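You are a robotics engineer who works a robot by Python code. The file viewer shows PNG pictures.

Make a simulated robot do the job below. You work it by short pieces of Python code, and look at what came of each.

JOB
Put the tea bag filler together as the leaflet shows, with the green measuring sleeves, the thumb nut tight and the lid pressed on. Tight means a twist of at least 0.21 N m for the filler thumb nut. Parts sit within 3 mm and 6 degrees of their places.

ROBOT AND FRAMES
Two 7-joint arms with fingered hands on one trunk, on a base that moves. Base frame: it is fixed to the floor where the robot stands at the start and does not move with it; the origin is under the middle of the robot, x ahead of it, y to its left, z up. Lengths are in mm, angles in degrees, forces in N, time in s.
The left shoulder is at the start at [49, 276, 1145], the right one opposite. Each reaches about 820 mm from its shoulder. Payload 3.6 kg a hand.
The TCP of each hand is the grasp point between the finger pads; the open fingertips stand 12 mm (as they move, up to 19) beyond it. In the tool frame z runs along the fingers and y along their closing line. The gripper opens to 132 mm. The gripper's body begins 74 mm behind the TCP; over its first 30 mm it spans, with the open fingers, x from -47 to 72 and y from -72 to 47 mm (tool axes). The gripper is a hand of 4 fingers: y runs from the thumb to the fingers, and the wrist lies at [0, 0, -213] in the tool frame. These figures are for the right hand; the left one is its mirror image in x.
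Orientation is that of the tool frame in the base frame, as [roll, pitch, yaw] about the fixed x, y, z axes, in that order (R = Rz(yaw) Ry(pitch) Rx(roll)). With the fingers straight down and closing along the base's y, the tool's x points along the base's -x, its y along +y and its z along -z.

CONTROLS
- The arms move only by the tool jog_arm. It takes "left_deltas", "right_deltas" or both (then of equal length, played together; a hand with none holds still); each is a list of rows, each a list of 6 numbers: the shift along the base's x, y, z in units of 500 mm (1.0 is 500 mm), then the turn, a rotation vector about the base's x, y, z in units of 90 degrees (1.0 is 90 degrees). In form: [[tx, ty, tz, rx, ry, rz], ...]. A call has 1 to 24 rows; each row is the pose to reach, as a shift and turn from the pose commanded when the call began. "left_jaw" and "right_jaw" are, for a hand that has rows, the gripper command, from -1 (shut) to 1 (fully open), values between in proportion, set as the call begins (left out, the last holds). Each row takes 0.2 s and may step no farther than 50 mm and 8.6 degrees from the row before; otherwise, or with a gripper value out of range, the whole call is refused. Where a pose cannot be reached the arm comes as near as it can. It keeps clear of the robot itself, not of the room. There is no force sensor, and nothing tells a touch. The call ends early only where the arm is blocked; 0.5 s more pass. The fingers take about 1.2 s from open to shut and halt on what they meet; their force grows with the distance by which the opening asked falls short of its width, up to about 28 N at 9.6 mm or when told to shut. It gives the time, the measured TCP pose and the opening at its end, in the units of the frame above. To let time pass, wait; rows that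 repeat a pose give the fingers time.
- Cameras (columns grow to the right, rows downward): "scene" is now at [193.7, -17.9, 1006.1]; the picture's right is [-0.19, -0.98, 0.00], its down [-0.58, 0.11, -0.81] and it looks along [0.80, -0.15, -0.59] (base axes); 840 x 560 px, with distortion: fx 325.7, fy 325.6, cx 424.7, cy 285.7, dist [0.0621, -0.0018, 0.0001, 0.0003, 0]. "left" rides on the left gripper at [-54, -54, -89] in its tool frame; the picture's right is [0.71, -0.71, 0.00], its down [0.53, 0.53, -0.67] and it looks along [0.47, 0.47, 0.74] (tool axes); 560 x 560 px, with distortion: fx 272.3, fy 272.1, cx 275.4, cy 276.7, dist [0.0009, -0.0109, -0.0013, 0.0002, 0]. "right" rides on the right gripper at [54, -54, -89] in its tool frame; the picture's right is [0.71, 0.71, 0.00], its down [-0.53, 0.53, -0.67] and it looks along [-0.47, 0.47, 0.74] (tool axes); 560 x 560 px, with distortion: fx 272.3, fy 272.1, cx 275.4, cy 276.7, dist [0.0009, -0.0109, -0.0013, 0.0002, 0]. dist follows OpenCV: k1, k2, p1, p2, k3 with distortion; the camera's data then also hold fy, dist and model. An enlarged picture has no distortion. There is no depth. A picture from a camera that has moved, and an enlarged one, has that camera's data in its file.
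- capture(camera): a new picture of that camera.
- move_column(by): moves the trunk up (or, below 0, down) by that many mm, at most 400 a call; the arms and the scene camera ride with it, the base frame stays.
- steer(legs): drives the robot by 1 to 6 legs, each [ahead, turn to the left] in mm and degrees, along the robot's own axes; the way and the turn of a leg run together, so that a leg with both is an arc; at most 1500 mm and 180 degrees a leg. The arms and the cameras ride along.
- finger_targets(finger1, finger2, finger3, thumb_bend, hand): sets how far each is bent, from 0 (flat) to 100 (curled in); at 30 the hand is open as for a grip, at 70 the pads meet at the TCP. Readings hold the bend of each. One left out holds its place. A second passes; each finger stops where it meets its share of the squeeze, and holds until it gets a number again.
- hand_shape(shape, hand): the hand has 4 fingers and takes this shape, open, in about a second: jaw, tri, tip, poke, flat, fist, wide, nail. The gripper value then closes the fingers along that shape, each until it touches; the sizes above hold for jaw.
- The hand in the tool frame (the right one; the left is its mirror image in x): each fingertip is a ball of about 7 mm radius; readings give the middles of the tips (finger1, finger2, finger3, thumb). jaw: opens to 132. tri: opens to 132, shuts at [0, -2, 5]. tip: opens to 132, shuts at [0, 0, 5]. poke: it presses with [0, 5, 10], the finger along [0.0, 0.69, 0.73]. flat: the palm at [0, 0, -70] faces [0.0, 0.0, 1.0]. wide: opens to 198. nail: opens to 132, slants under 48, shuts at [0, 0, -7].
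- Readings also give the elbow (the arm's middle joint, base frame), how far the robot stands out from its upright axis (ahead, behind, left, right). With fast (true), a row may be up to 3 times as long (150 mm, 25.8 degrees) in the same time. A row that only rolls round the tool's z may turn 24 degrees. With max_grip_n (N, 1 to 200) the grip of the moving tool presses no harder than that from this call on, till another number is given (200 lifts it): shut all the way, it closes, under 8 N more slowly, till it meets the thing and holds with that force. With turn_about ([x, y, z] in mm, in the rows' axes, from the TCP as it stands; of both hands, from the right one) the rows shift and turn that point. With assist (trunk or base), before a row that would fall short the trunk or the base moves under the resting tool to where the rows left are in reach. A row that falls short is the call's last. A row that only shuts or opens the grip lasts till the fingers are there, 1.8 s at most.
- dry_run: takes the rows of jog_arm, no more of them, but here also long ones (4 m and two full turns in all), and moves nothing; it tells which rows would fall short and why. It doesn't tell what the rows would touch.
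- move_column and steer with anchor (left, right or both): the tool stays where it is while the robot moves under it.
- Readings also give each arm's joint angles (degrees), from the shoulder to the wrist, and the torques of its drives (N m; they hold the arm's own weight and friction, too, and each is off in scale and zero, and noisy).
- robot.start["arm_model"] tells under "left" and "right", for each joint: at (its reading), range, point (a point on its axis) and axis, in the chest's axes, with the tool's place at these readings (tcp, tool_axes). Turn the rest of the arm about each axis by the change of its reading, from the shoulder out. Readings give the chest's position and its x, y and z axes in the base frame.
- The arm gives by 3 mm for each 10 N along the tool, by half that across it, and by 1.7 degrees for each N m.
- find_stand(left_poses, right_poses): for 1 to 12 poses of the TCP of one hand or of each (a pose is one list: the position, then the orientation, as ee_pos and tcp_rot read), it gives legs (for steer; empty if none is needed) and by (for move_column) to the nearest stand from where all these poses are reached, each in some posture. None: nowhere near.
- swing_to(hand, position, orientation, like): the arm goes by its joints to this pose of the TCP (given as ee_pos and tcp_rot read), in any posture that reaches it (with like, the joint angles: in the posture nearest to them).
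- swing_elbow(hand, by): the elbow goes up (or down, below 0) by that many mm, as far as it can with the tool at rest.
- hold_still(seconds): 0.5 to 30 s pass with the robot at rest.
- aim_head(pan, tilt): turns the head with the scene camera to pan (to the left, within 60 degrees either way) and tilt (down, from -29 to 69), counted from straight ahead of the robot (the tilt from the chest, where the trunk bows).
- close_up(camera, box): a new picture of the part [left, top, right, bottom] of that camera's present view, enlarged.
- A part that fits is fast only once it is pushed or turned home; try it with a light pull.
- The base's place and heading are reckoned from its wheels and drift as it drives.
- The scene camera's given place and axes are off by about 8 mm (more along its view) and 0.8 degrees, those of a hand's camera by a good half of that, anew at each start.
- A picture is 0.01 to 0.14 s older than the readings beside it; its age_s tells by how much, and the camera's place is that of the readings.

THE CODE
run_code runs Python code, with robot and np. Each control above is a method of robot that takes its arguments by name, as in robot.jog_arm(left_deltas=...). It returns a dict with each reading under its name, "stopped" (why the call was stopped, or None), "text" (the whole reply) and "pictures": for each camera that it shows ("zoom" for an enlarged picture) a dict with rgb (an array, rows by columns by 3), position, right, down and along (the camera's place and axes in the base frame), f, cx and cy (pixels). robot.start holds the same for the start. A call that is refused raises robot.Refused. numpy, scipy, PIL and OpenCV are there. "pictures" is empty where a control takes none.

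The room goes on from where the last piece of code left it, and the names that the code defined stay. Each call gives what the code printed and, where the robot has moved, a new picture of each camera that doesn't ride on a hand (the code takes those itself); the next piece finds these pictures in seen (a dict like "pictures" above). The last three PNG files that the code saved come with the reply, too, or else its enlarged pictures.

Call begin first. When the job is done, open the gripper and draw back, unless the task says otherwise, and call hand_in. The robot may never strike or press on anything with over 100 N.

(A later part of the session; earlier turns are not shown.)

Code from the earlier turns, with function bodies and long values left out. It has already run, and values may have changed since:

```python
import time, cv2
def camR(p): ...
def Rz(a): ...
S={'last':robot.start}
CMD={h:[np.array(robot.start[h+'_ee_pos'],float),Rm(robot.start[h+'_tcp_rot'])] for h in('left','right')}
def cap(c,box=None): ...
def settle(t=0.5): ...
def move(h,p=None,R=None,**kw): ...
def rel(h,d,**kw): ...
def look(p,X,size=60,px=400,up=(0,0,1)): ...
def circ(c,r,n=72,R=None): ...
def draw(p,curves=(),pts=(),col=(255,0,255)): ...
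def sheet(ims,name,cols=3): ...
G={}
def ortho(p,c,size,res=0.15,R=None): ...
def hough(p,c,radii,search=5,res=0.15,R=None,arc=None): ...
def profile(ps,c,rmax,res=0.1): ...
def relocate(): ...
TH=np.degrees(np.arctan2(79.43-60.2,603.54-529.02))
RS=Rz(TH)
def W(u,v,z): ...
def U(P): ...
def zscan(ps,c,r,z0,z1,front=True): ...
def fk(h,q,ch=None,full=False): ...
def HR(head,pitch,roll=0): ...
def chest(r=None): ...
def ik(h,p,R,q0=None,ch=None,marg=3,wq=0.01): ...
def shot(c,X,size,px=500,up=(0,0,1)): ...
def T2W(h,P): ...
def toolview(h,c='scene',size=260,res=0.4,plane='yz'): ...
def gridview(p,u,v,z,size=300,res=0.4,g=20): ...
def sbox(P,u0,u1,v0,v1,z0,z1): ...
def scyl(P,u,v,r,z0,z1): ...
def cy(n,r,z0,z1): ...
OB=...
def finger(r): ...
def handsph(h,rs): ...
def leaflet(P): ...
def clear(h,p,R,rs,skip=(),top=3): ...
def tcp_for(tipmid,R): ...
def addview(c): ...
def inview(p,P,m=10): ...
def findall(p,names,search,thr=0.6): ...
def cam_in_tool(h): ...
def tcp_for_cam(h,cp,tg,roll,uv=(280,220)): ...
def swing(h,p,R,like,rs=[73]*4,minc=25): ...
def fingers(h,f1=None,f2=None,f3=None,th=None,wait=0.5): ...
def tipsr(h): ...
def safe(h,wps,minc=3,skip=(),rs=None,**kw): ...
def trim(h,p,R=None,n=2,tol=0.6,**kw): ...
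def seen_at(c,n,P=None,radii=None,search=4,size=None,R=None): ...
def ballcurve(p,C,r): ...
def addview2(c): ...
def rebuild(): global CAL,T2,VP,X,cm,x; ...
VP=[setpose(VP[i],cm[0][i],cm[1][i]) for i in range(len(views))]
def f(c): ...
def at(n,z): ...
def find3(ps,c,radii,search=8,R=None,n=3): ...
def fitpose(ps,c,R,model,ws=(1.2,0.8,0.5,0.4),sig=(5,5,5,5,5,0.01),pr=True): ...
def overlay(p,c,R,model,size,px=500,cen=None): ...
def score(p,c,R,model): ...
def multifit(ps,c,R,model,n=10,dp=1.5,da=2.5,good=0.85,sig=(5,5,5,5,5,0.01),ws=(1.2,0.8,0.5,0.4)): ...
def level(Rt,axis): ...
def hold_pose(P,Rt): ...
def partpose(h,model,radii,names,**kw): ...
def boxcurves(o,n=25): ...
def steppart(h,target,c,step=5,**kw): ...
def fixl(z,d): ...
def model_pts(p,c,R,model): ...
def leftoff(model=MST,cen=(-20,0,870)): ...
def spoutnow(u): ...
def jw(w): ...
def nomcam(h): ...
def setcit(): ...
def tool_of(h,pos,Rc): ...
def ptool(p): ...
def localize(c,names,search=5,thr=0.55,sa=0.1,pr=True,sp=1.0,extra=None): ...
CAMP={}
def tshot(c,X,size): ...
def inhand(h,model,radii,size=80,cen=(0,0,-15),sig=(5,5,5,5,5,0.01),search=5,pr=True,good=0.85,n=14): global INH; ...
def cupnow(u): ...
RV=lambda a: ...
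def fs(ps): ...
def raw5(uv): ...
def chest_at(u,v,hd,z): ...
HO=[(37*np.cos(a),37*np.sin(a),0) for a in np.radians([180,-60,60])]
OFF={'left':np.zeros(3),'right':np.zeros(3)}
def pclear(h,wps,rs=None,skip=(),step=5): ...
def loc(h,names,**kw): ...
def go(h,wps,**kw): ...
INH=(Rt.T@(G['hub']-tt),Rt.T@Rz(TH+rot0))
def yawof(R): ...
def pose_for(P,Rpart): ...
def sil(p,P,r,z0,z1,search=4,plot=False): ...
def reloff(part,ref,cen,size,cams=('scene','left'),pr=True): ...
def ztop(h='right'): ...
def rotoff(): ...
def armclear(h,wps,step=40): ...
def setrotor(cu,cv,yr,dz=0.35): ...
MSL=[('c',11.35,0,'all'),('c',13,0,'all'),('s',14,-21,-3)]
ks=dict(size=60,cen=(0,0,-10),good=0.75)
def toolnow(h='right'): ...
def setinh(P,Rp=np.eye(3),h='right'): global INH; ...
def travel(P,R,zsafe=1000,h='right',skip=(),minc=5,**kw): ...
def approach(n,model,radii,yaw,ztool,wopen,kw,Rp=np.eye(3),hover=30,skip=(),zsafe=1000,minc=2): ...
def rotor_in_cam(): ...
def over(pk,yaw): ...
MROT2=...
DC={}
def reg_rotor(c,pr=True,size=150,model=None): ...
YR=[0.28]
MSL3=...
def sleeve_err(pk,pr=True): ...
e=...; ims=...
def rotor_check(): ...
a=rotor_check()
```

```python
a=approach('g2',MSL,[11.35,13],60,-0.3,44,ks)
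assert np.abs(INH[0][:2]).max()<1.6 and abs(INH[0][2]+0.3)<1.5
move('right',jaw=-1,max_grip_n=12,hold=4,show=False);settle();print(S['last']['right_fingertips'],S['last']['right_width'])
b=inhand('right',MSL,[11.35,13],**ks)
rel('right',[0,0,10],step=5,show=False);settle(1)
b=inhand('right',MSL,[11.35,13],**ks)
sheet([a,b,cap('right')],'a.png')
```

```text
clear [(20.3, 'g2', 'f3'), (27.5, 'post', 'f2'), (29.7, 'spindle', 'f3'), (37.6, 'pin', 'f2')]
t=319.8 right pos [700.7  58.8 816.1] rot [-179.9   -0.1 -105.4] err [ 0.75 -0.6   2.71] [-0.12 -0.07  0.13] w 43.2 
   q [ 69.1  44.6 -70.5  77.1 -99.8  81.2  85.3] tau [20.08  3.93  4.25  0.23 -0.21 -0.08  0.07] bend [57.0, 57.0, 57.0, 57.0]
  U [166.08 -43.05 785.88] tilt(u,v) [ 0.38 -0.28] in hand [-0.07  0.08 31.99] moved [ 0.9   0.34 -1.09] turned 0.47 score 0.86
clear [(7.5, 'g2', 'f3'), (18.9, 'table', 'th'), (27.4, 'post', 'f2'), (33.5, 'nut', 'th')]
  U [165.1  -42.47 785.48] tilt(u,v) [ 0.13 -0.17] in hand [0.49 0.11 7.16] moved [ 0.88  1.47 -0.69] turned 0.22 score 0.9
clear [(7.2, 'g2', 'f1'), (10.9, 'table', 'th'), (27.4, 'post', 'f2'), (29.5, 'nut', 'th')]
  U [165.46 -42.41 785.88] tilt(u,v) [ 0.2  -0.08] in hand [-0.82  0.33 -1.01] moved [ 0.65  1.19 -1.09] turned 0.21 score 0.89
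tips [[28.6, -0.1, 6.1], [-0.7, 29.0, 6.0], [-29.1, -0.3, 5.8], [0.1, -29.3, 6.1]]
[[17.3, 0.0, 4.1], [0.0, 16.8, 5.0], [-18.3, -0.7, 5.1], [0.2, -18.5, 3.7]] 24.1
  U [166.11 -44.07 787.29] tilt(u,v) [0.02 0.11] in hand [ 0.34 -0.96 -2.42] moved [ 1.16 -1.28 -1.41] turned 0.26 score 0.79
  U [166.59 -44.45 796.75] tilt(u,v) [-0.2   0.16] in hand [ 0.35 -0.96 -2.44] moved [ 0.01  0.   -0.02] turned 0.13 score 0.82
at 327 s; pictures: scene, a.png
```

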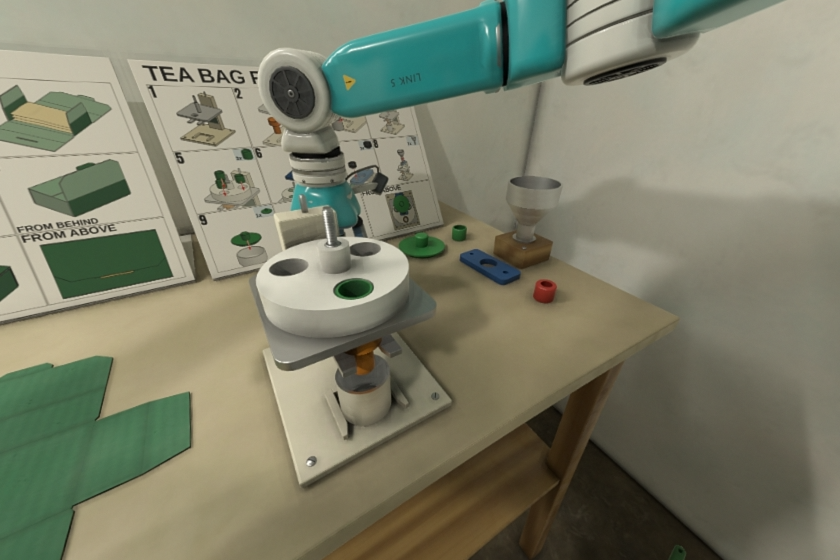

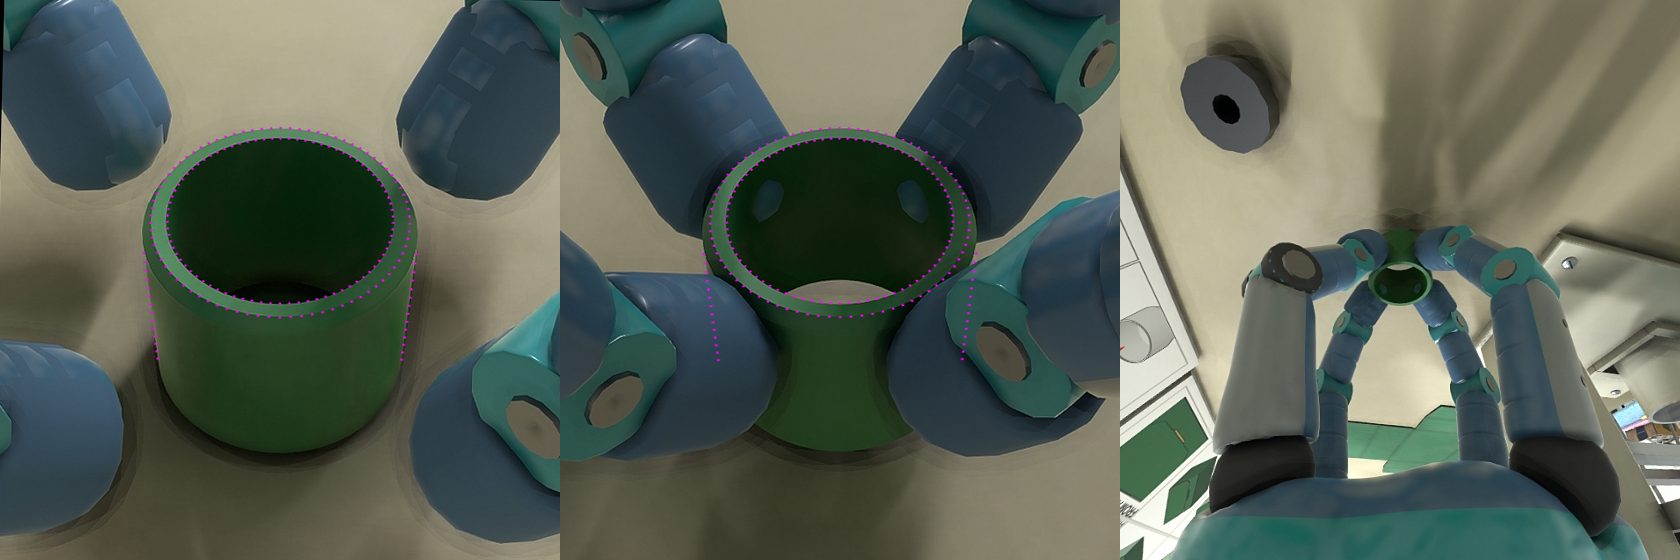

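```python
OB.pop('g2')
DC.pop('right',None)
over('rh3',105)
e,ims=sleeve_err('rh3')
assert np.linalg.norm(e[:2])<4 and 3<e[2]<11
rel('right',-e*[1,1,0]+[0,0,2.5-e[2]],step=2,show=False);settle()
e,ims=sleeve_err('rh3')
sheet(ims,'a.png')
```

```text
clear [(7.2, 'hub', 'f1'), (10.7, 'spindle', 'f1'), (16.4, 'rotor', 'f1'), (21.7, 'post', 'th')]
t=331.2 right pos [537.   96.7 925.7] rot [180.   -0.1 -60.6] err [0.36 2.37 2.89] [-0.09 -0.05 -0.07] w 24.1 
   q [ 78.3  46.9 -67.  112.3 -92.3  92.4  75.3] tau [17.79  2.63  4.73 -0.4  -0.2  -0.09  0.03] bend [64.0, 64.0, 64.0, 62.0]
  U [ 19.31  34.24 929.23] tilt(u,v) [ 0.18 -0.17] in hand [ 0.18 -0.88 -2.33] moved [-0.18  0.07  0.11] turned 0.05 score 0.84
   reg right 0.49 [-1.39  0.24  0.68]
   reg scene 0.76 [ 0.52 -0.06  0.02]
   reg left 0.52 [ 0.33  0.3  -0.27]
  hand cam only [-0.26  2.42  8.36]  all three [-0.72  2.63  7.8 ] tilt [0.09 0.  ] 0.53
  U [ 18.56  30.71 922.37] tilt(u,v) [ 0.05 -0.26] in hand [ 0.16 -0.86 -2.29] moved [-0.01  0.02  0.03] turned 0.04 score 0.84
   reg right 0.47 [0.73 0.41 0.76]
   reg scene 0.71 [ 0.55 -0.06  0.02]
   reg left 0.45 [ 0.38  0.38 -0.22]
  hand cam only [ 0.88 -0.96  1.77]  all three [ 0.29 -0.68  1.16] tilt [ 0.24 -0.1 ] 0.52
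at 333 s; pictures: scene, a.png
```

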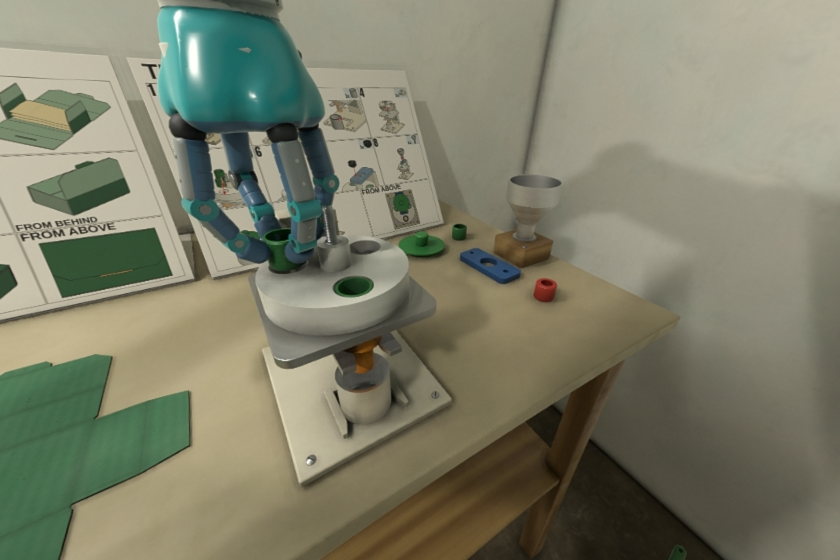

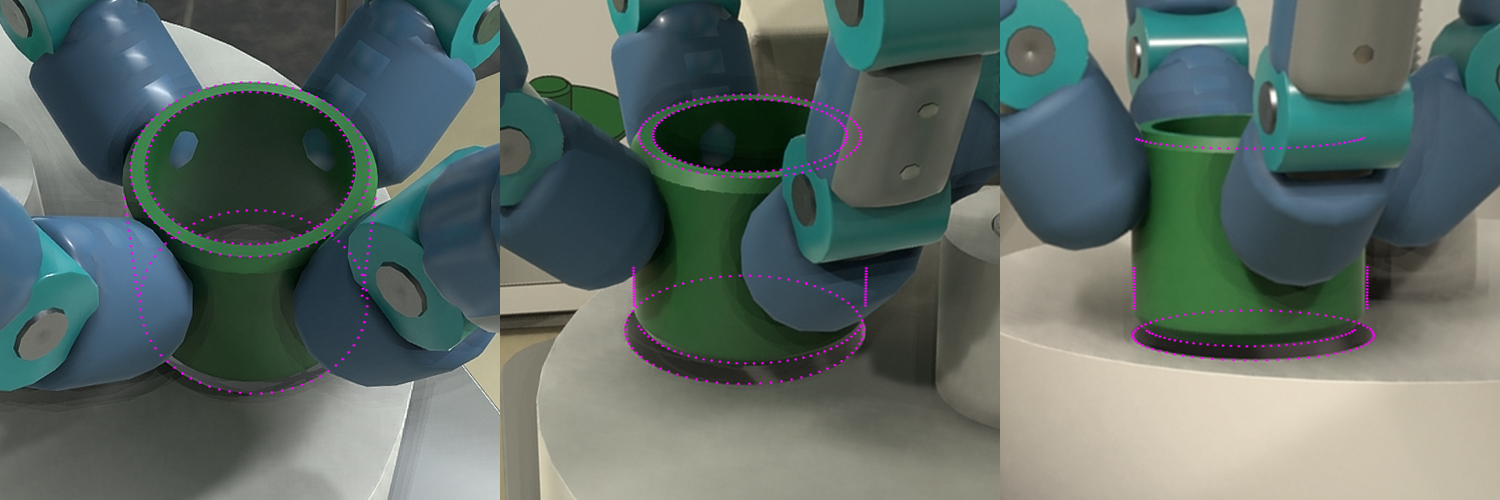

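```python
def insert_sleeve(pk,e):
    rel('right',-0.8*e*[1,1,0],step=2,show=False);settle()
    e,ims=sleeve_err(pk,pr=False)
    assert np.linalg.norm(e[:2])<0.9
    rel('right',-0.6*e*[1,1,0]+[0,0,-3.5-e[2]],step=2,show=False);settle()
    e,ims=sleeve_err(pk,pr=False)
    if e[2]>-2: return False,ims
    rel('right',[0,0,-8-e[2]],step=2,show=False);settle()
    e,ims=sleeve_err(pk,pr=False)
    if e[2]>-6: return False,ims
    move('right',jaw=jw(36),hold=4,show=False);settle()
    rel('right',[0,0,15],step=5,show=False);rel('right',[0,0,55],step=20,show=False);settle()
    return True,ims
ok,ims=insert_sleeve('rh3',e);print(ok)
sheet(ims,'a.png')
if ok: sheet([rotor_check(),shot('left',W(0,0,900),140,700)],'b.png')
```

```text
hand cam only [ 0.38 -1.06  2.32]  all three [ 0.1  -0.66  1.68] tilt [-0.52 -0.41] 0.49
  hand cam only [-0.16 -0.87 -3.05]  all three [-0.5  -0.42 -3.72] tilt [-0.51 -0.47] 0.49
  hand cam only [ 0.03 -0.93 -6.73]  all three [-0.36 -0.44 -7.32] tilt [-0.26 -0.63] 0.45
True
rotor 0.92 [ -0.16  -0.22 917.4 ] yaw 0.05493927475112592
at 343 s; pictures: scene, a.png, b.png
```

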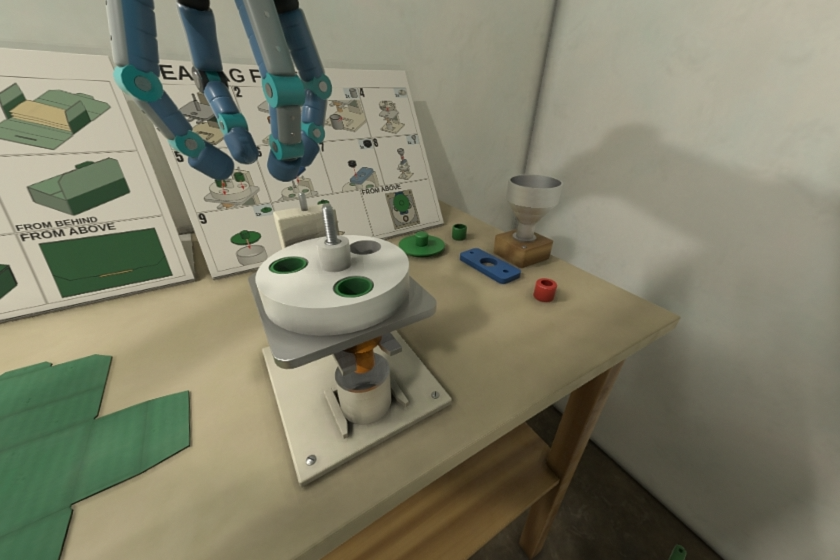

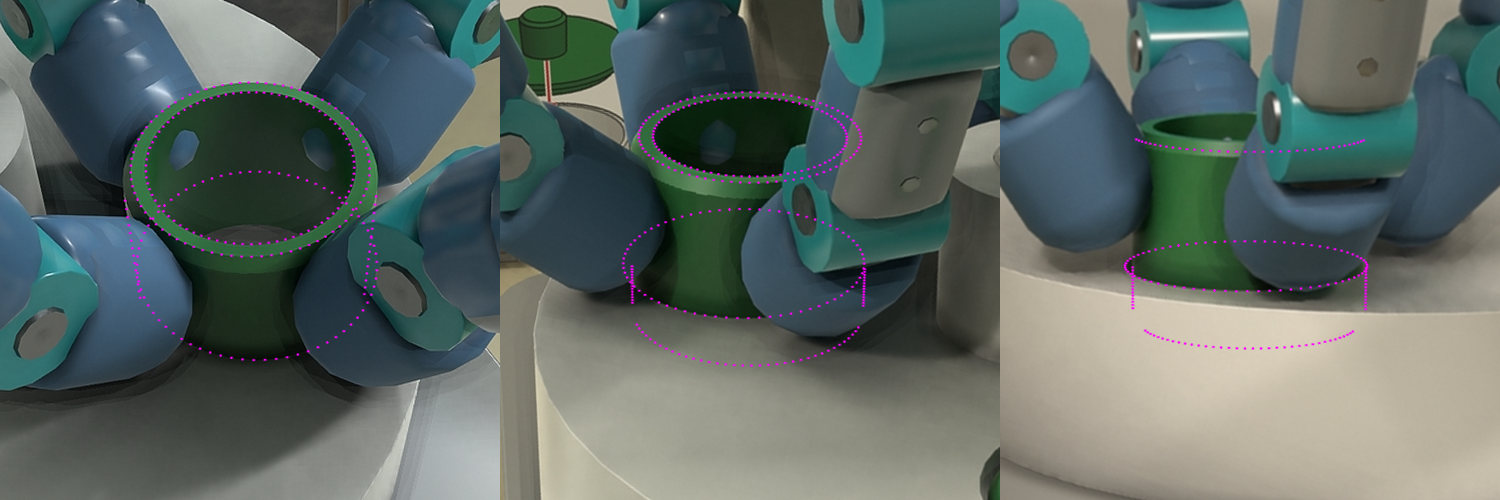

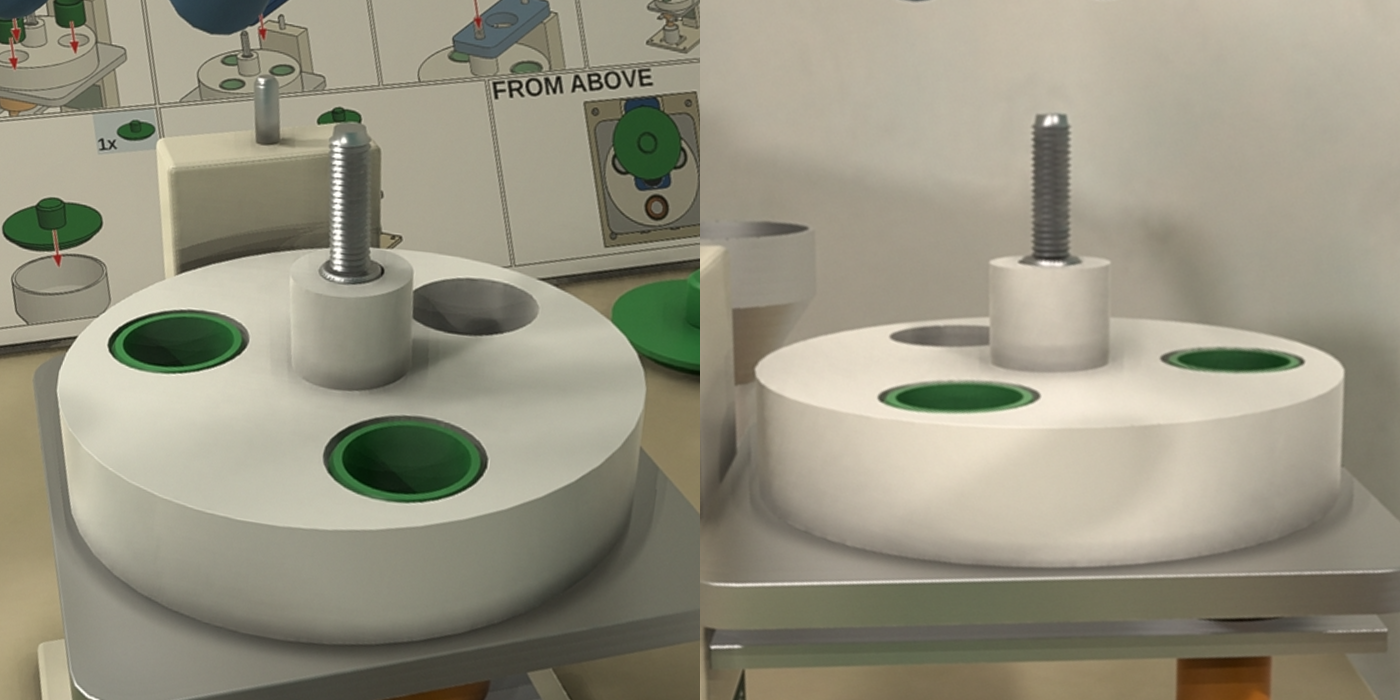

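```python
a=approach('g3',MSL,[11.35,13],50,-0.3,44,ks)
assert np.abs(INH[0][:2]).max()<1.6 and abs(INH[0][2]+0.3)<1.5
move('right',jaw=-1,max_grip_n=12,hold=4,show=False);settle();print(S['last']['right_fingertips'],S['last']['right_width'])
b=inhand('right',MSL,[11.35,13],**ks)
rel('right',[0,0,10],step=5,show=False);settle(1)
b=inhand('right',MSL,[11.35,13],**ks)
sheet([a,b,cap('right')],'a.png')
```

```text
clear [(20.5, 'g3', 'f3'), (30.2, 'spindle', 'f2'), (34.8, 'hopper', 'f1'), (40.3, 'lid', 'f3')]
t=348.7 right pos [ 827.2 -180.1  815.2] rot [-179.9    0.1 -115.7] err [-0.96  0.3   1.8 ] [ 0.05 -0.13 -0.17] w 41.5 
   q [ 62.4  58.7 -64.1  49.  -92.5  78.7  51.7] tau [18.81  5.85  3.46 -0.42 -0.17 -0.08  0.09] bend [57.0, 57.0, 57.0, 57.0]
  U [ 230.49 -306.09  783.99] tilt(u,v) [-0.03 -0.59] in hand [-0.38  0.72 32.3 ] moved [-0.08  0.8   0.8 ] turned 0.59 score 0.89
clear [(7.0, 'g3', 'f1'), (18.9, 'table', 'f3'), (24.0, 'lid', 'f3'), (34.1, 'bridge', 'f2')]
  U [ 231.3  -307.18  785.88] tilt(u,v) [-0.02 -0.27] in hand [0.64 0.03 6.42] moved [ 0.23 -0.53 -1.08] turned 0.27 score 0.9
clear [(6.4, 'g3', 'f1'), (10.9, 'table', 'f3'), (19.8, 'lid', 'f3'), (30.8, 'bridge', 'f2')]
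  U [ 230.06 -305.23  784.95] tilt(u,v) [ 0.01 -0.28] in hand [0.37 0.45 0.56] moved [-0.47  1.68 -0.16] turned 0.28 score 0.93
tips [[28.2, -0.7, 6.5], [0.4, 28.4, 6.2], [-29.4, -0.5, 6.1], [-0.5, -29.0, 5.6]]
[[16.9, 0.1, 4.6], [0.5, 19.2, 6.3], [-17.1, -0.4, 5.6], [0.0, -15.8, 4.9]] 20.0
  U [ 229.43 -304.94  785.89] tilt(u,v) [-0.8  -0.32] in hand [ 0.57  1.12 -0.38] moved [ 0.2   0.67 -0.94] turned 0.81 score 0.82
  U [ 228.53 -305.62  795.18] tilt(u,v) [-0.8  -0.29] in hand [ 0.55  1.12 -0.39] moved [-0.01  0.   -0.01] turned 0.01 score 0.82
at 356 s; pictures: scene, a.png
```

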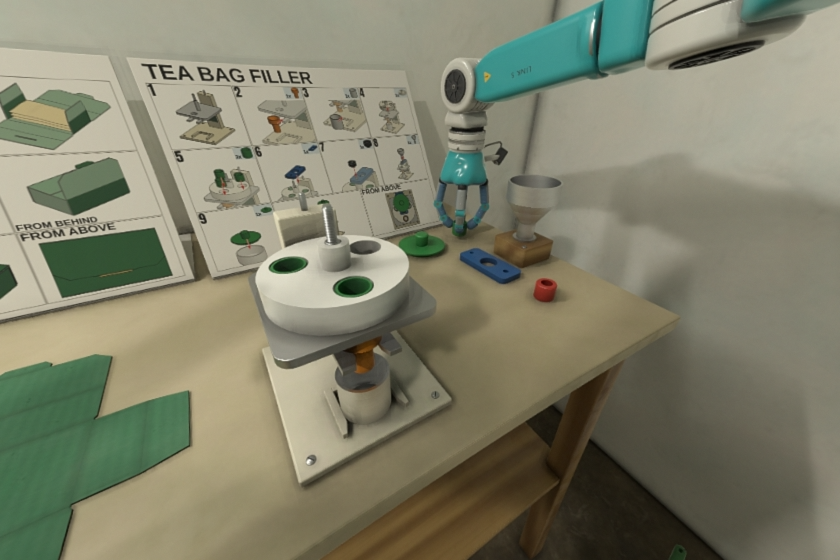

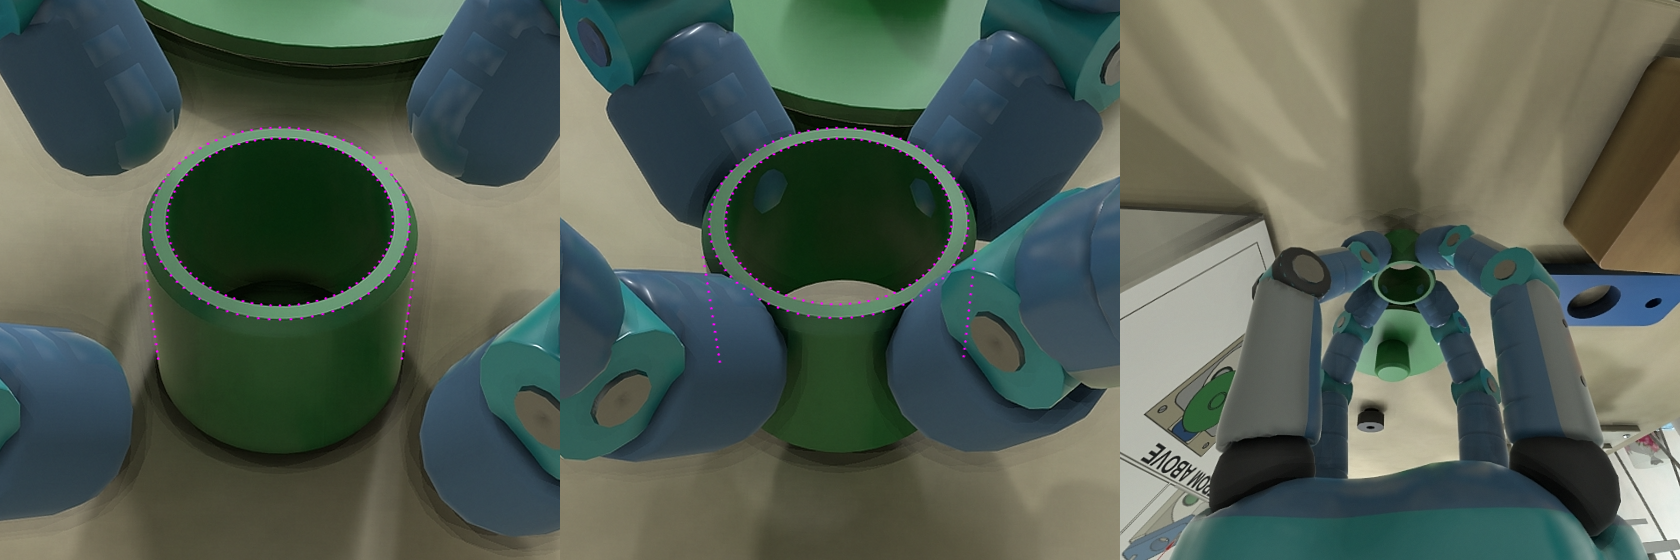

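```python
OB.pop('g3')
DC.pop('right',None)
over('rh2',78)
e,ims=sleeve_err('rh2')
assert np.linalg.norm(e[:2])<4 and 3<e[2]<11
rel('right',-0.85*e*[1,1,0]+[0,0,3-e[2]],step=2,show=False);settle()
e,ims=sleeve_err('rh2')
sheet(ims,'a.png')
```

```text
clear [(9.0, 'hub', 'f3'), (11.3, 'spindle', 'f3'), (18.5, 'rotor', 'f1'), (21.4, 'post', 'th')]
t=362.3 right pos [554.9  32.9 928.6] rot [-179.9   -0.3  -87.3] err [0.11 0.15 3.74] [-0.3  -0.11  0.23] w 20.0 
   q [ 71.1  57.3 -63.  118.4 -93.2  92.5  96.4] tau [16.77  2.92  4.5  -0.35 -0.2  -0.1   0.08] bend [64.0, 63.0, 64.0, 65.0]
  U [ 18.93 -31.93 928.38] tilt(u,v) [-0.15 -0.03] in hand [ 0.39  0.78 -0.62] moved [-0.17 -0.34 -0.23] turned 0.49 score 0.78
   reg right 0.36 [-0.24  0.91  0.59]
   reg scene 0.8 [ 0.38 -0.14  0.23]
   reg left 0.58 [-0.62  0.43  0.52]
  hand cam only [0.31 1.63 7.89]  all three [0.16 1.9  7.7 ] tilt [ 0.23 -0.28] 0.49
  U [ 18.03 -33.73 924.8 ] tilt(u,v) [-0.04 -0.01] in hand [ 0.37  0.78 -0.61] moved [-0.01 -0.    0.01] turned 0.06 score 0.79
   reg right 0.36 [0.83 0.53 0.33]
   reg scene 0.78 [ 0.4  -0.2   0.18]
   reg left 0.55 [-0.59  0.37  0.52]
  hand cam only [ 0.52 -0.75  3.88]  all three [ 0.2  -0.46  3.48] tilt [ 0.28 -0.02] 0.44
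at 364 s; pictures: scene, a.png
```

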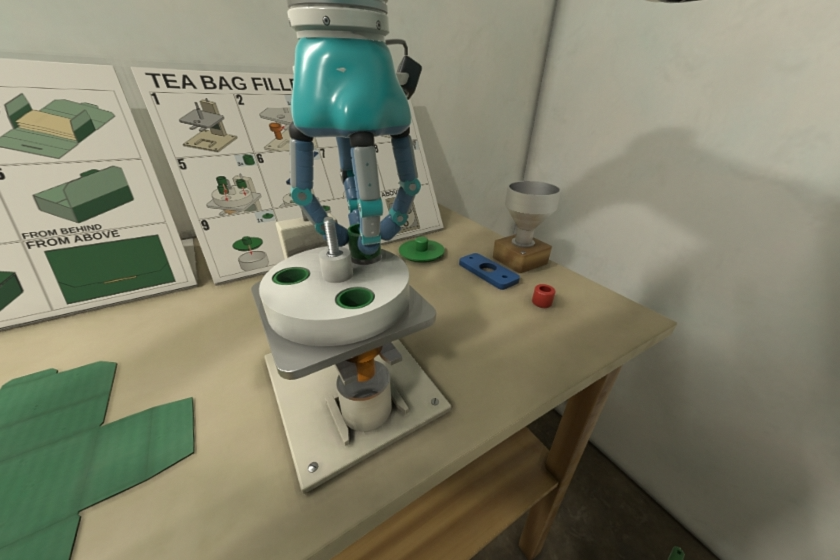

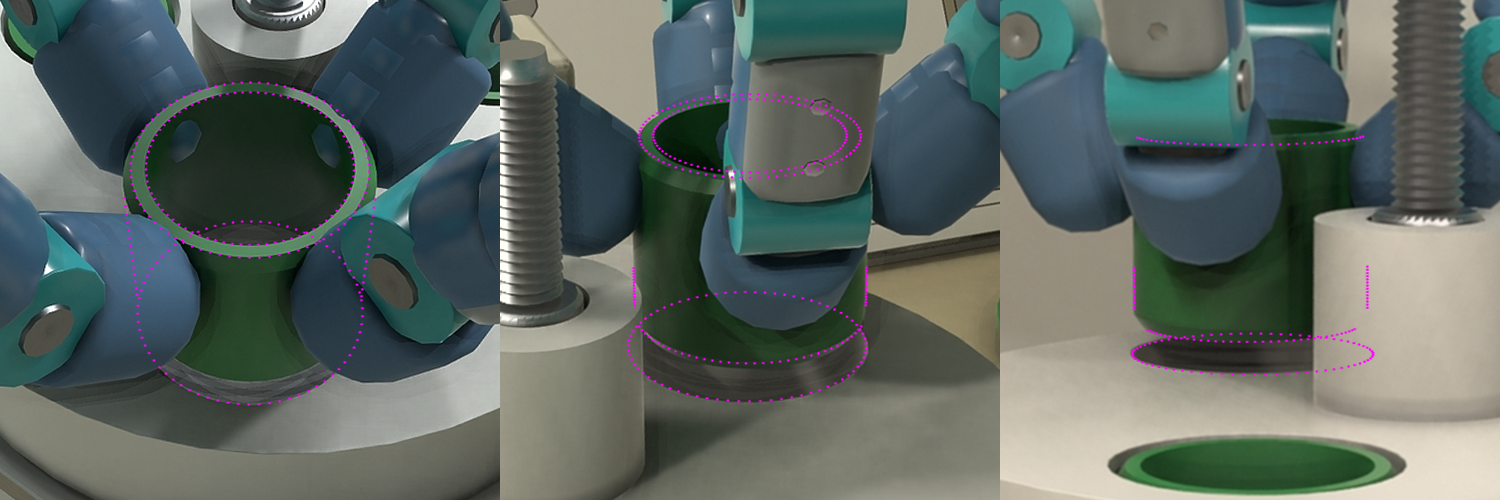

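```python
ok,ims=insert_sleeve('rh2',e);print(ok)
sheet(ims,'a.png')
if ok: sheet([rotor_check(),shot('left',W(0,0,900),140,700)],'b.png')
```

```text
hand cam only [ 0.54 -0.7   3.97]  all three [ 0.19 -0.46  3.56] tilt [0.38 0.15] 0.45
  hand cam only [ 0.77 -0.27 -3.09]  all three [ 0.35  0.32 -3.79] tilt [ 0.19 -0.18] 0.46
  hand cam only [ 0.05 -0.75 -7.98]  all three [-0.6  -0.11 -8.79] tilt [ 0.49 -0.13] 0.38
True
rotor 0.92 [ -0.1   -0.18 917.39] yaw 0.0615068666571581
at 374 s; pictures: scene, a.png, b.png
```

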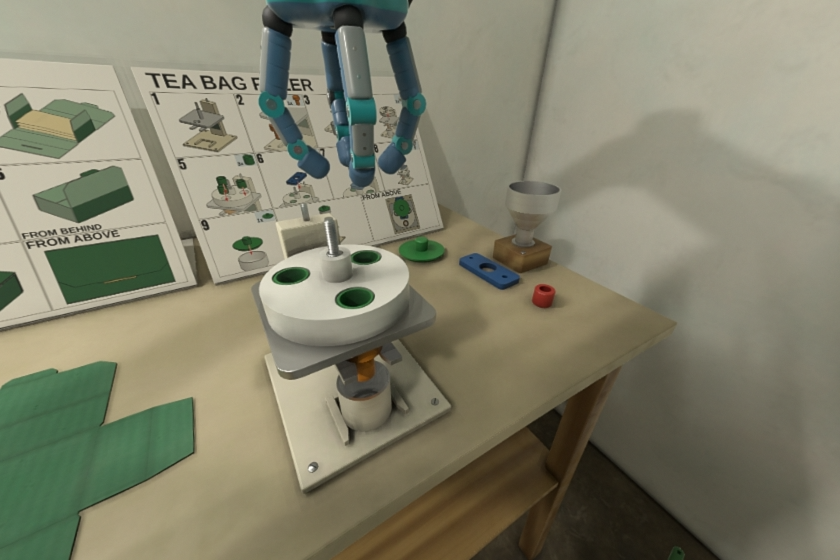

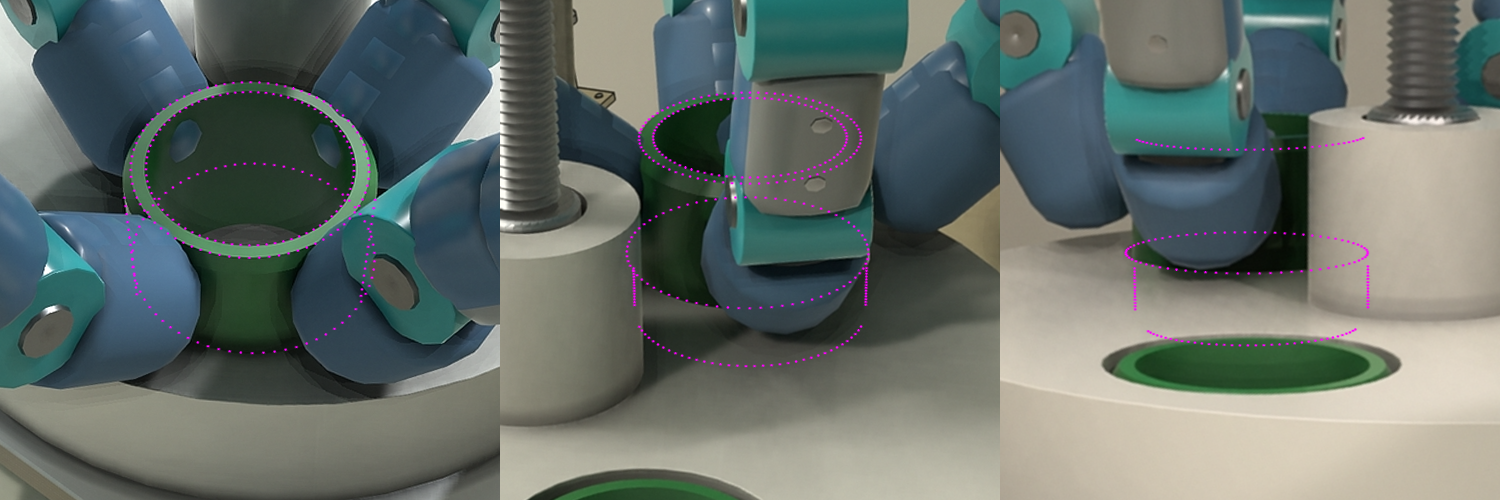

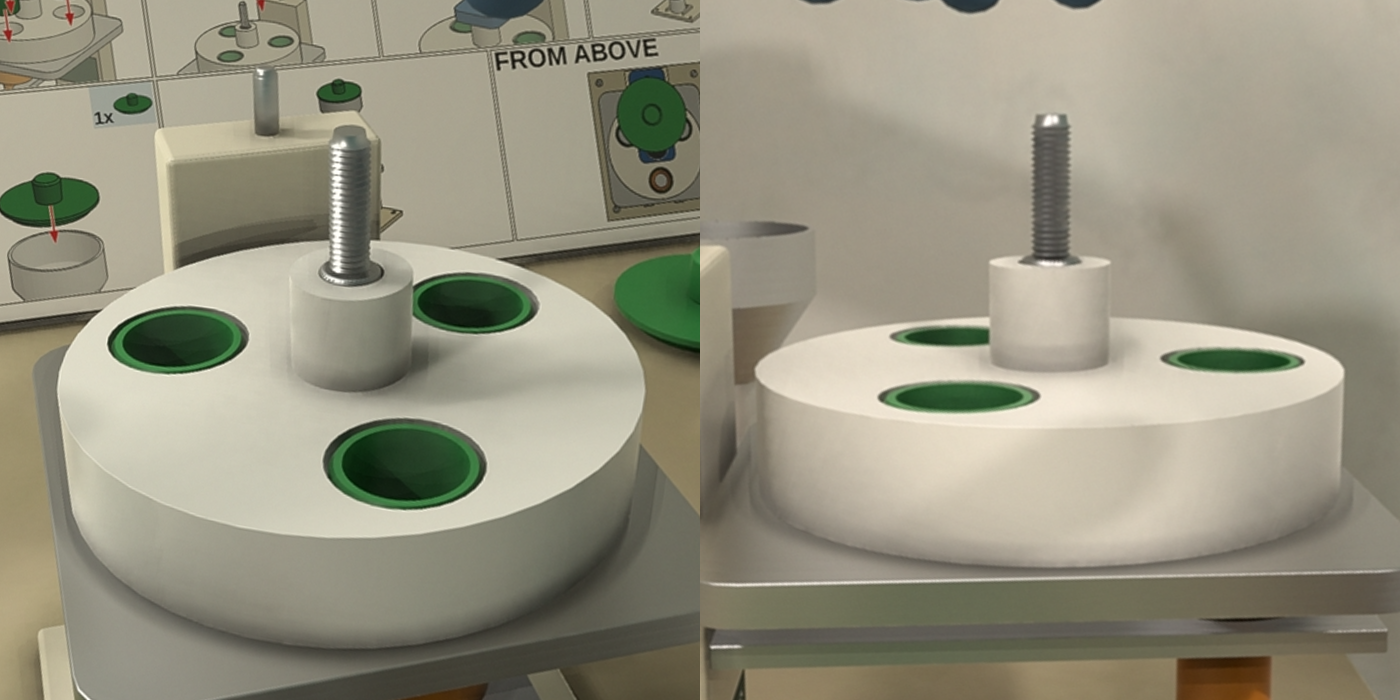

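```python
localize('scene',['spindle','pin','bridge','b1','b2','red','lid','rh1','rh2','rh3'])
zb=tshot('scene',at('bridge',770),260)
sheet([gridview(VP[1],115,-300,771,200,0.3,10) if False else gridview(zb,115,-300,771,200,0.3,10),gridview(zb,115,-340,791,200,0.3,10)],'a.png')
R=RV(TH+111.7);dd=RS@np.array([np.cos(np.radians(111.7)),np.sin(np.radians(111.7)),0])
P0=tcp_for(at('bridge',769.5),R)+35*dd
for s in(0,50,100): print(s,clear('right',P0+s*dd,R,[35,98,98,98],('bridge',),4))
armclear('right',[(P0+[0,0,200],R),(P0,R)])
```

```text
loc scene [ 0.63  0.19  0.09 -0.06  0.01 -0.05] sd [0.41 0.22 0.28] {'spindle': 0.15, 'bridge': 0.11, 'b1': 0.01, 'b2': 0.07, 'red': 0.13, 'lid': 0.1, 'rh1': 0.05, 'rh2': 0.12, 'rh3': 0.07}
0 [(-7.0, 'red', 'f2'), (0.8, 'table', 'f1'), (8.0, 'lid', 'th'), (19.2, 'knob', 'th')]
50 [(0.8, 'table', 'f1'), (32.9, 'red', 'f2'), (33.3, 'lid', 'th'), (33.7, 'plate', 'f3')]
100 [(0.8, 'table', 'f1'), (9.0, 'plate', 'f3'), (38.8, 'railB', 'f3'), (38.8, 'railR', 'f3')]
arm [(62, 'hopper'), (115, 'hopper2'), (151, 'block')] q end [  47.   72.  -64.   95. -101.   70.   21.] elbow [-119. -407. 1089.]
at 374 s; pictures: a.png
```

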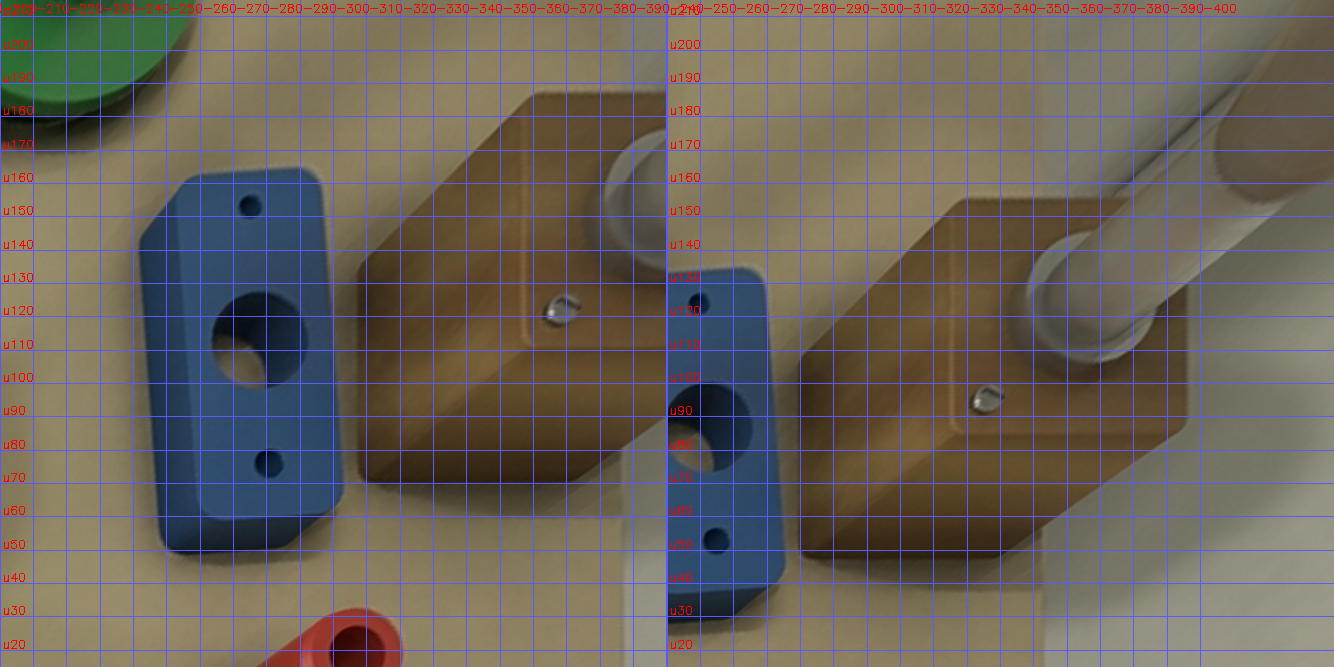

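```python
OB['block']=('b',81,153,-391,-319,761,794)
R=RV(TH+97);d97=RS@np.array([np.cos(np.radians(97)),np.sin(np.radians(97)),0])
P0=tcp_for(at('bridge',769.8),R)+35*d97
for s in(0,20,50,90): print(s,clear('right',P0+s*dd,R,[35,98,98,98],('bridge',),4))
move('right',max_grip_n=28,show=False)
OFF['right']=np.zeros(3)
travel(P0+[0,0,190],R,zsafe=990)
fingers('right',53,0,0,0,wait=1.5)
safe('right',[(P0+[0,0,30],R)],minc=4,step=20);settle()
tt,Rt=loc('right',['bridge','b1','b2','red','lid']);print(P0+[0,0,30]-tt)
sheet([cap('right'),shot('scene',P0,260,560)],'a.png')
```

```text
0 [(1.1, 'table', 'f1'), (5.6, 'knob', 'th'), (8.3, 'lid', 'th'), (11.7, 'red', 'f2')]
20 [(1.1, 'table', 'f1'), (8.3, 'lid', 'th'), (11.1, 'knob', 'th'), (29.3, 'red', 'f2')]
50 [(1.1, 'table', 'f1'), (12.2, 'lid', 'th'), (26.3, 'plate', 'f3'), (34.2, 'knob', 'th')]
90 [(1.1, 'table', 'f1'), (9.3, 'plate', 'f3'), (29.9, 'post', 'f3'), (40.8, 'deck', 'f3')]
clear [(30.7, 'spindle', 'f3'), (55.7, 'hub', 'f3'), (57.7, 'pin', 'th'), (58.4, 'post', 'th')]
t=376.9 right pos [ 694.1 -149.4  965.4] rot [179.9  -0.3 -68.8] err [0.74 0.09 1.7 ] [-0.32 -0.02 -0.27] w 35.9 
   q [ 61.7  82.2 -53.9 100.5 -86.1  91.4  35.6] tau [14.11  5.12  4.72 -0.87 -0.25 -0.05  0.06] bend [59.0, 59.0, 59.0, 59.0]
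tips [[34.9, -0.8, 4.9], [0.0, 100.0, -12.7], [-97.6, -0.6, -11.5], [-0.3, -98.5, -11.9]] bend [53.0, 0.0, 0.0, 3.0]
clear [(12.6, 'hopper', 'f1'), (21.1, 'bridge', 'f1'), (23.2, 'knob', 'th'), (28.6, 'hopper2', 'f1')]
t=381.6 right pos [ 693.6 -149.6  805.3] rot [179.8  -0.3 -68.8] err [ 0.24 -0.11  1.6 ] [-0.35  0.08 -0.27] w 90.6 
   q [ 49.1  73.1 -61.8  94.8 -98.7  74.1  35.2] tau [13.86  6.44  4.31  0.13 -0.18 -0.08  0.06] bend [53.0, 0.0, 0.0, 3.0]
loc right [ 0.68 -0.11  0.38 -0.   -0.   -0.02] sd [0.27 0.24 0.5 ] {'bridge': 0.05, 'b2': 0.05}
[-0.51  0.95 -1.38]
at 382 s; pictures: scene, a.png
```

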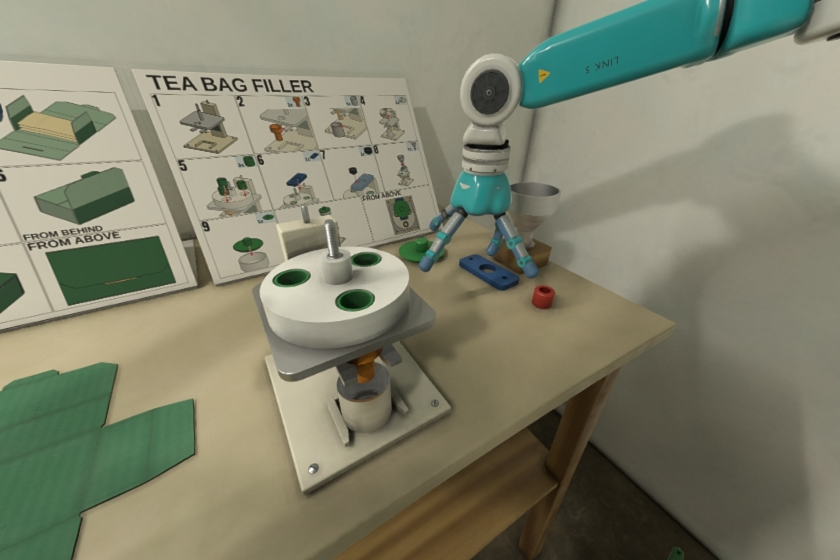

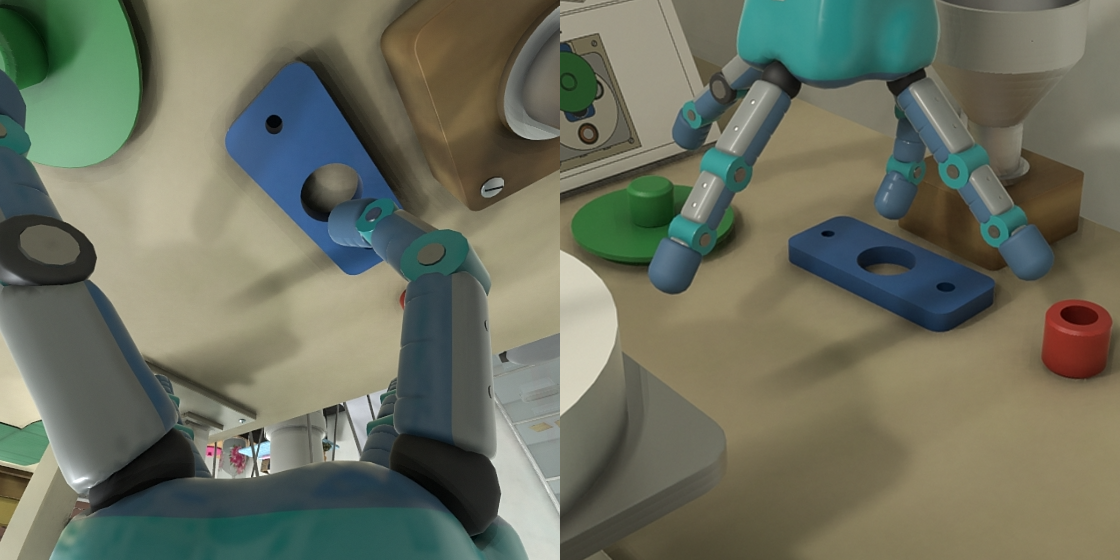

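```python
go('right',[(P0+[0,0,-0.8]+2*dd,R)],minc=0,skip=('bridge',),step=8);settle()
a=shot('scene',at('bridge',775),140,560)
safe('right',[(CMD['right'][0]+28*dd,R)],minc=0,skip=('bridge',),step=6);settle()
sheet([a,shot('scene',at('bridge',775),140,560),cap('right')],'a.png')
```

```text
clear [(0.3, 'table', 'f1'), (5.5, 'knob', 'th'), (7.5, 'lid', 'th'), (11.9, 'hopper', 'f1')]
t=383.6 right pos [ 694.  -147.4  774.6] rot [179.9  -0.3 -68.9] err [ 2.33 -0.48  3.08] [-0.32 -0.02 -0.37] w 90.6 
   q [  47.2   70.3  -63.1   92.3 -101.1   71.4   35.2] tau [13.78  6.39  4.5   0.45 -0.21 -0.13 -0.01] bend [53.0, 0.0, 0.0, 3.0]
clear [(0.3, 'table', 'f1'), (5.9, 'knob', 'th'), (7.5, 'lid', 'th'), (17.2, 'red', 'f2')]
t=385.5 right pos [ 677.1 -124.2  772.9] rot [179.9  -0.3 -68.8] err [1.95 0.12 1.38] [-0.32 -0.02 -0.27] w 90.0 
   q [  47.8   68.8  -63.5   96.  -103.1   72.5   40.4] tau [15.15  5.63  4.61  0.05 -0.09 -0.14  0.  ] bend [54.0, 0.0, 0.0, 3.0]
at 386 s; pictures: scene, a.png
```

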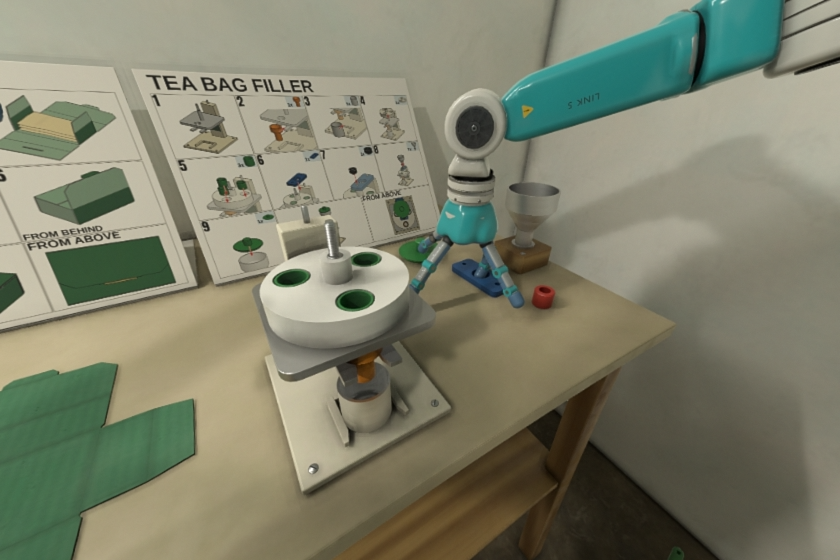

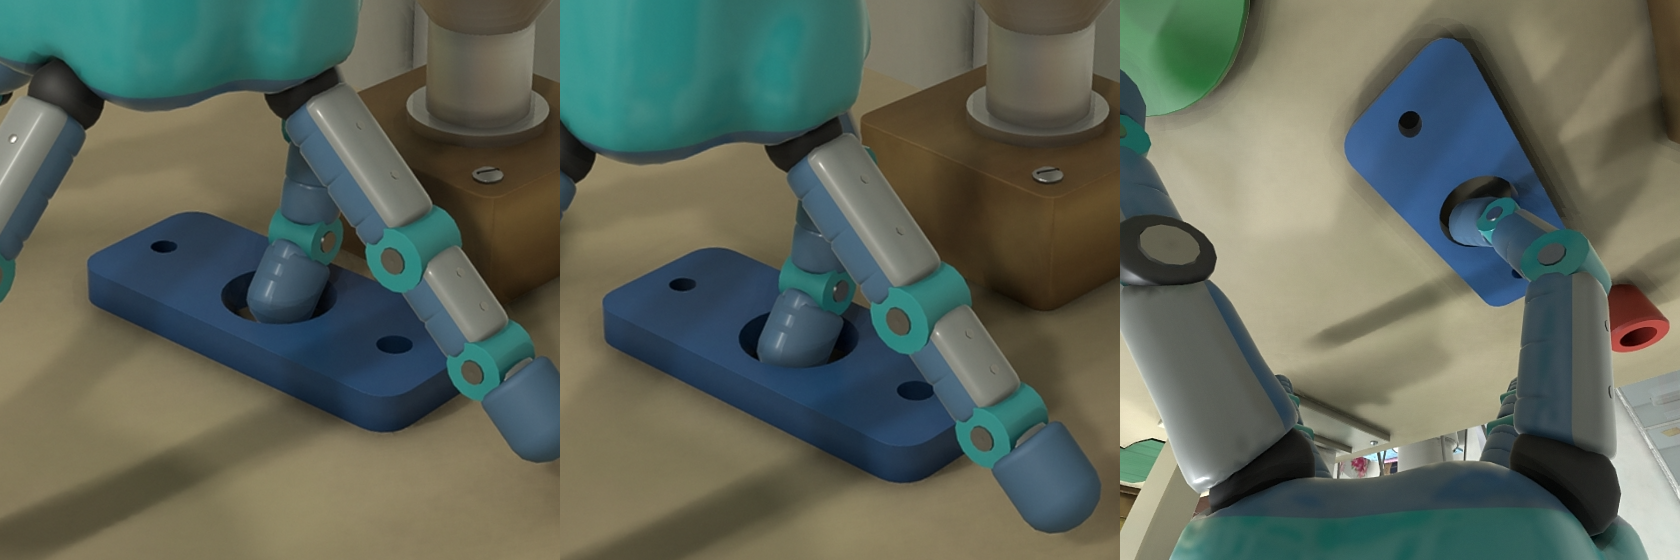

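```python
safe('right',[(CMD['right'][0]+66*dd,R)],minc=0,skip=('bridge',),step=8)
safe('right',[(CMD['right'][0]-4*dd,R),(CMD['right'][0]-4*dd+[0,0,25],R),(CMD['right'][0]-45*dd+[0,0,60],R)],minc=0,skip=('bridge',),step=10);settle()
def rrect(x0,x1,y,z,r=8): return [('l',(x0+r,y,z),(x1-r,y,z),24),('l',(x0+r,-y,z),(x1-r,-y,z),24),('l',(x0,-y+r,z),(x0,y-r,z),10),('l',(x1,-y+r,z),(x1,y-r,z),10)]
MBR=[('c',14.3,0,'all'),('c',4.3,0,'all',(-37.05,0,0)),('c',3.2,0,'all',(40.05,0,0))]
c0=G['bridge']+88*dd
z=shot('right',c0,170)['src'];Q,s=hough(z,c0,[14.3],14,res=0.2);print(U(Q),s)
best=None
for a in np.arange(-12,20,1.0):
    Rb=Rz(TH+a);sc=0
    b=multifit([z],Q,Rb,MBR,sig=(2,2,0.05,.01,.01,3),n=1)
    if b and (best is None or b[0]>best[0]): best=b
sc,c,Rb=best;print(sc,U(c),yawof(Rb))
im=ortho(z,c,130,0.2,Rb@np.diag([1,-1,-1.])).copy();n=im.shape[0]
for k in(-53,51.5): cv2.line(im,(int(n//2+k/0.2),0),(int(n//2+k/0.2),n),(255,255,0),1)
for k in(-22,22): cv2.line(im,(0,int(n//2+k/0.2)),(n,int(n//2+k/0.2)),(255,255,0),1)
sheet([overlay(z,c,Rb,MBR,140,650),im],'a.png')
```

```text
clear [(0.3, 'table', 'f1'), (7.5, 'lid', 'th'), (8.2, 'plate', 'f3'), (21.3, 'knob', 'th')]
t=388.2 right pos [635.7 -69.6 773.7] rot [179.9  -0.3 -68.9] err [-0.49  1.44  2.18] [-0.32 -0.02 -0.37] w 90.1 
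   q [  50.8   64.3  -66.4  103.1 -106.8   75.    52.7] tau [15.07  4.58  4.68  0.63 -0.15  0.03  0.02] bend [54.0, 0.0, 0.0, 3.0]
clear [(0.3, 'table', 'f1'), (8.2, 'plate', 'f3'), (22.1, 'deck', 'f3'), (28.5, 'post', 'f3')]
t=390.7 right pos [ 663.  -107.1  834.4] rot [179.9  -0.3 -68.8] err [0.25 0.26 2.88] [-0.32 -0.02 -0.27] w 90.6 
   q [ 53.4  72.5 -62.1 103.9 -98.8  78.5  45.7] tau [14.22  5.09  4.61 -0.25 -0.07 -0.07 -0.01] bend [53.0, 0.0, 0.0, 3.0]
[  79.33 -191.27  770.85] 0.9609243273735046
0.6166666666666667 [  79.69 -191.43  771.59] 6.050425395407434
at 391 s; pictures: scene, a.png
```

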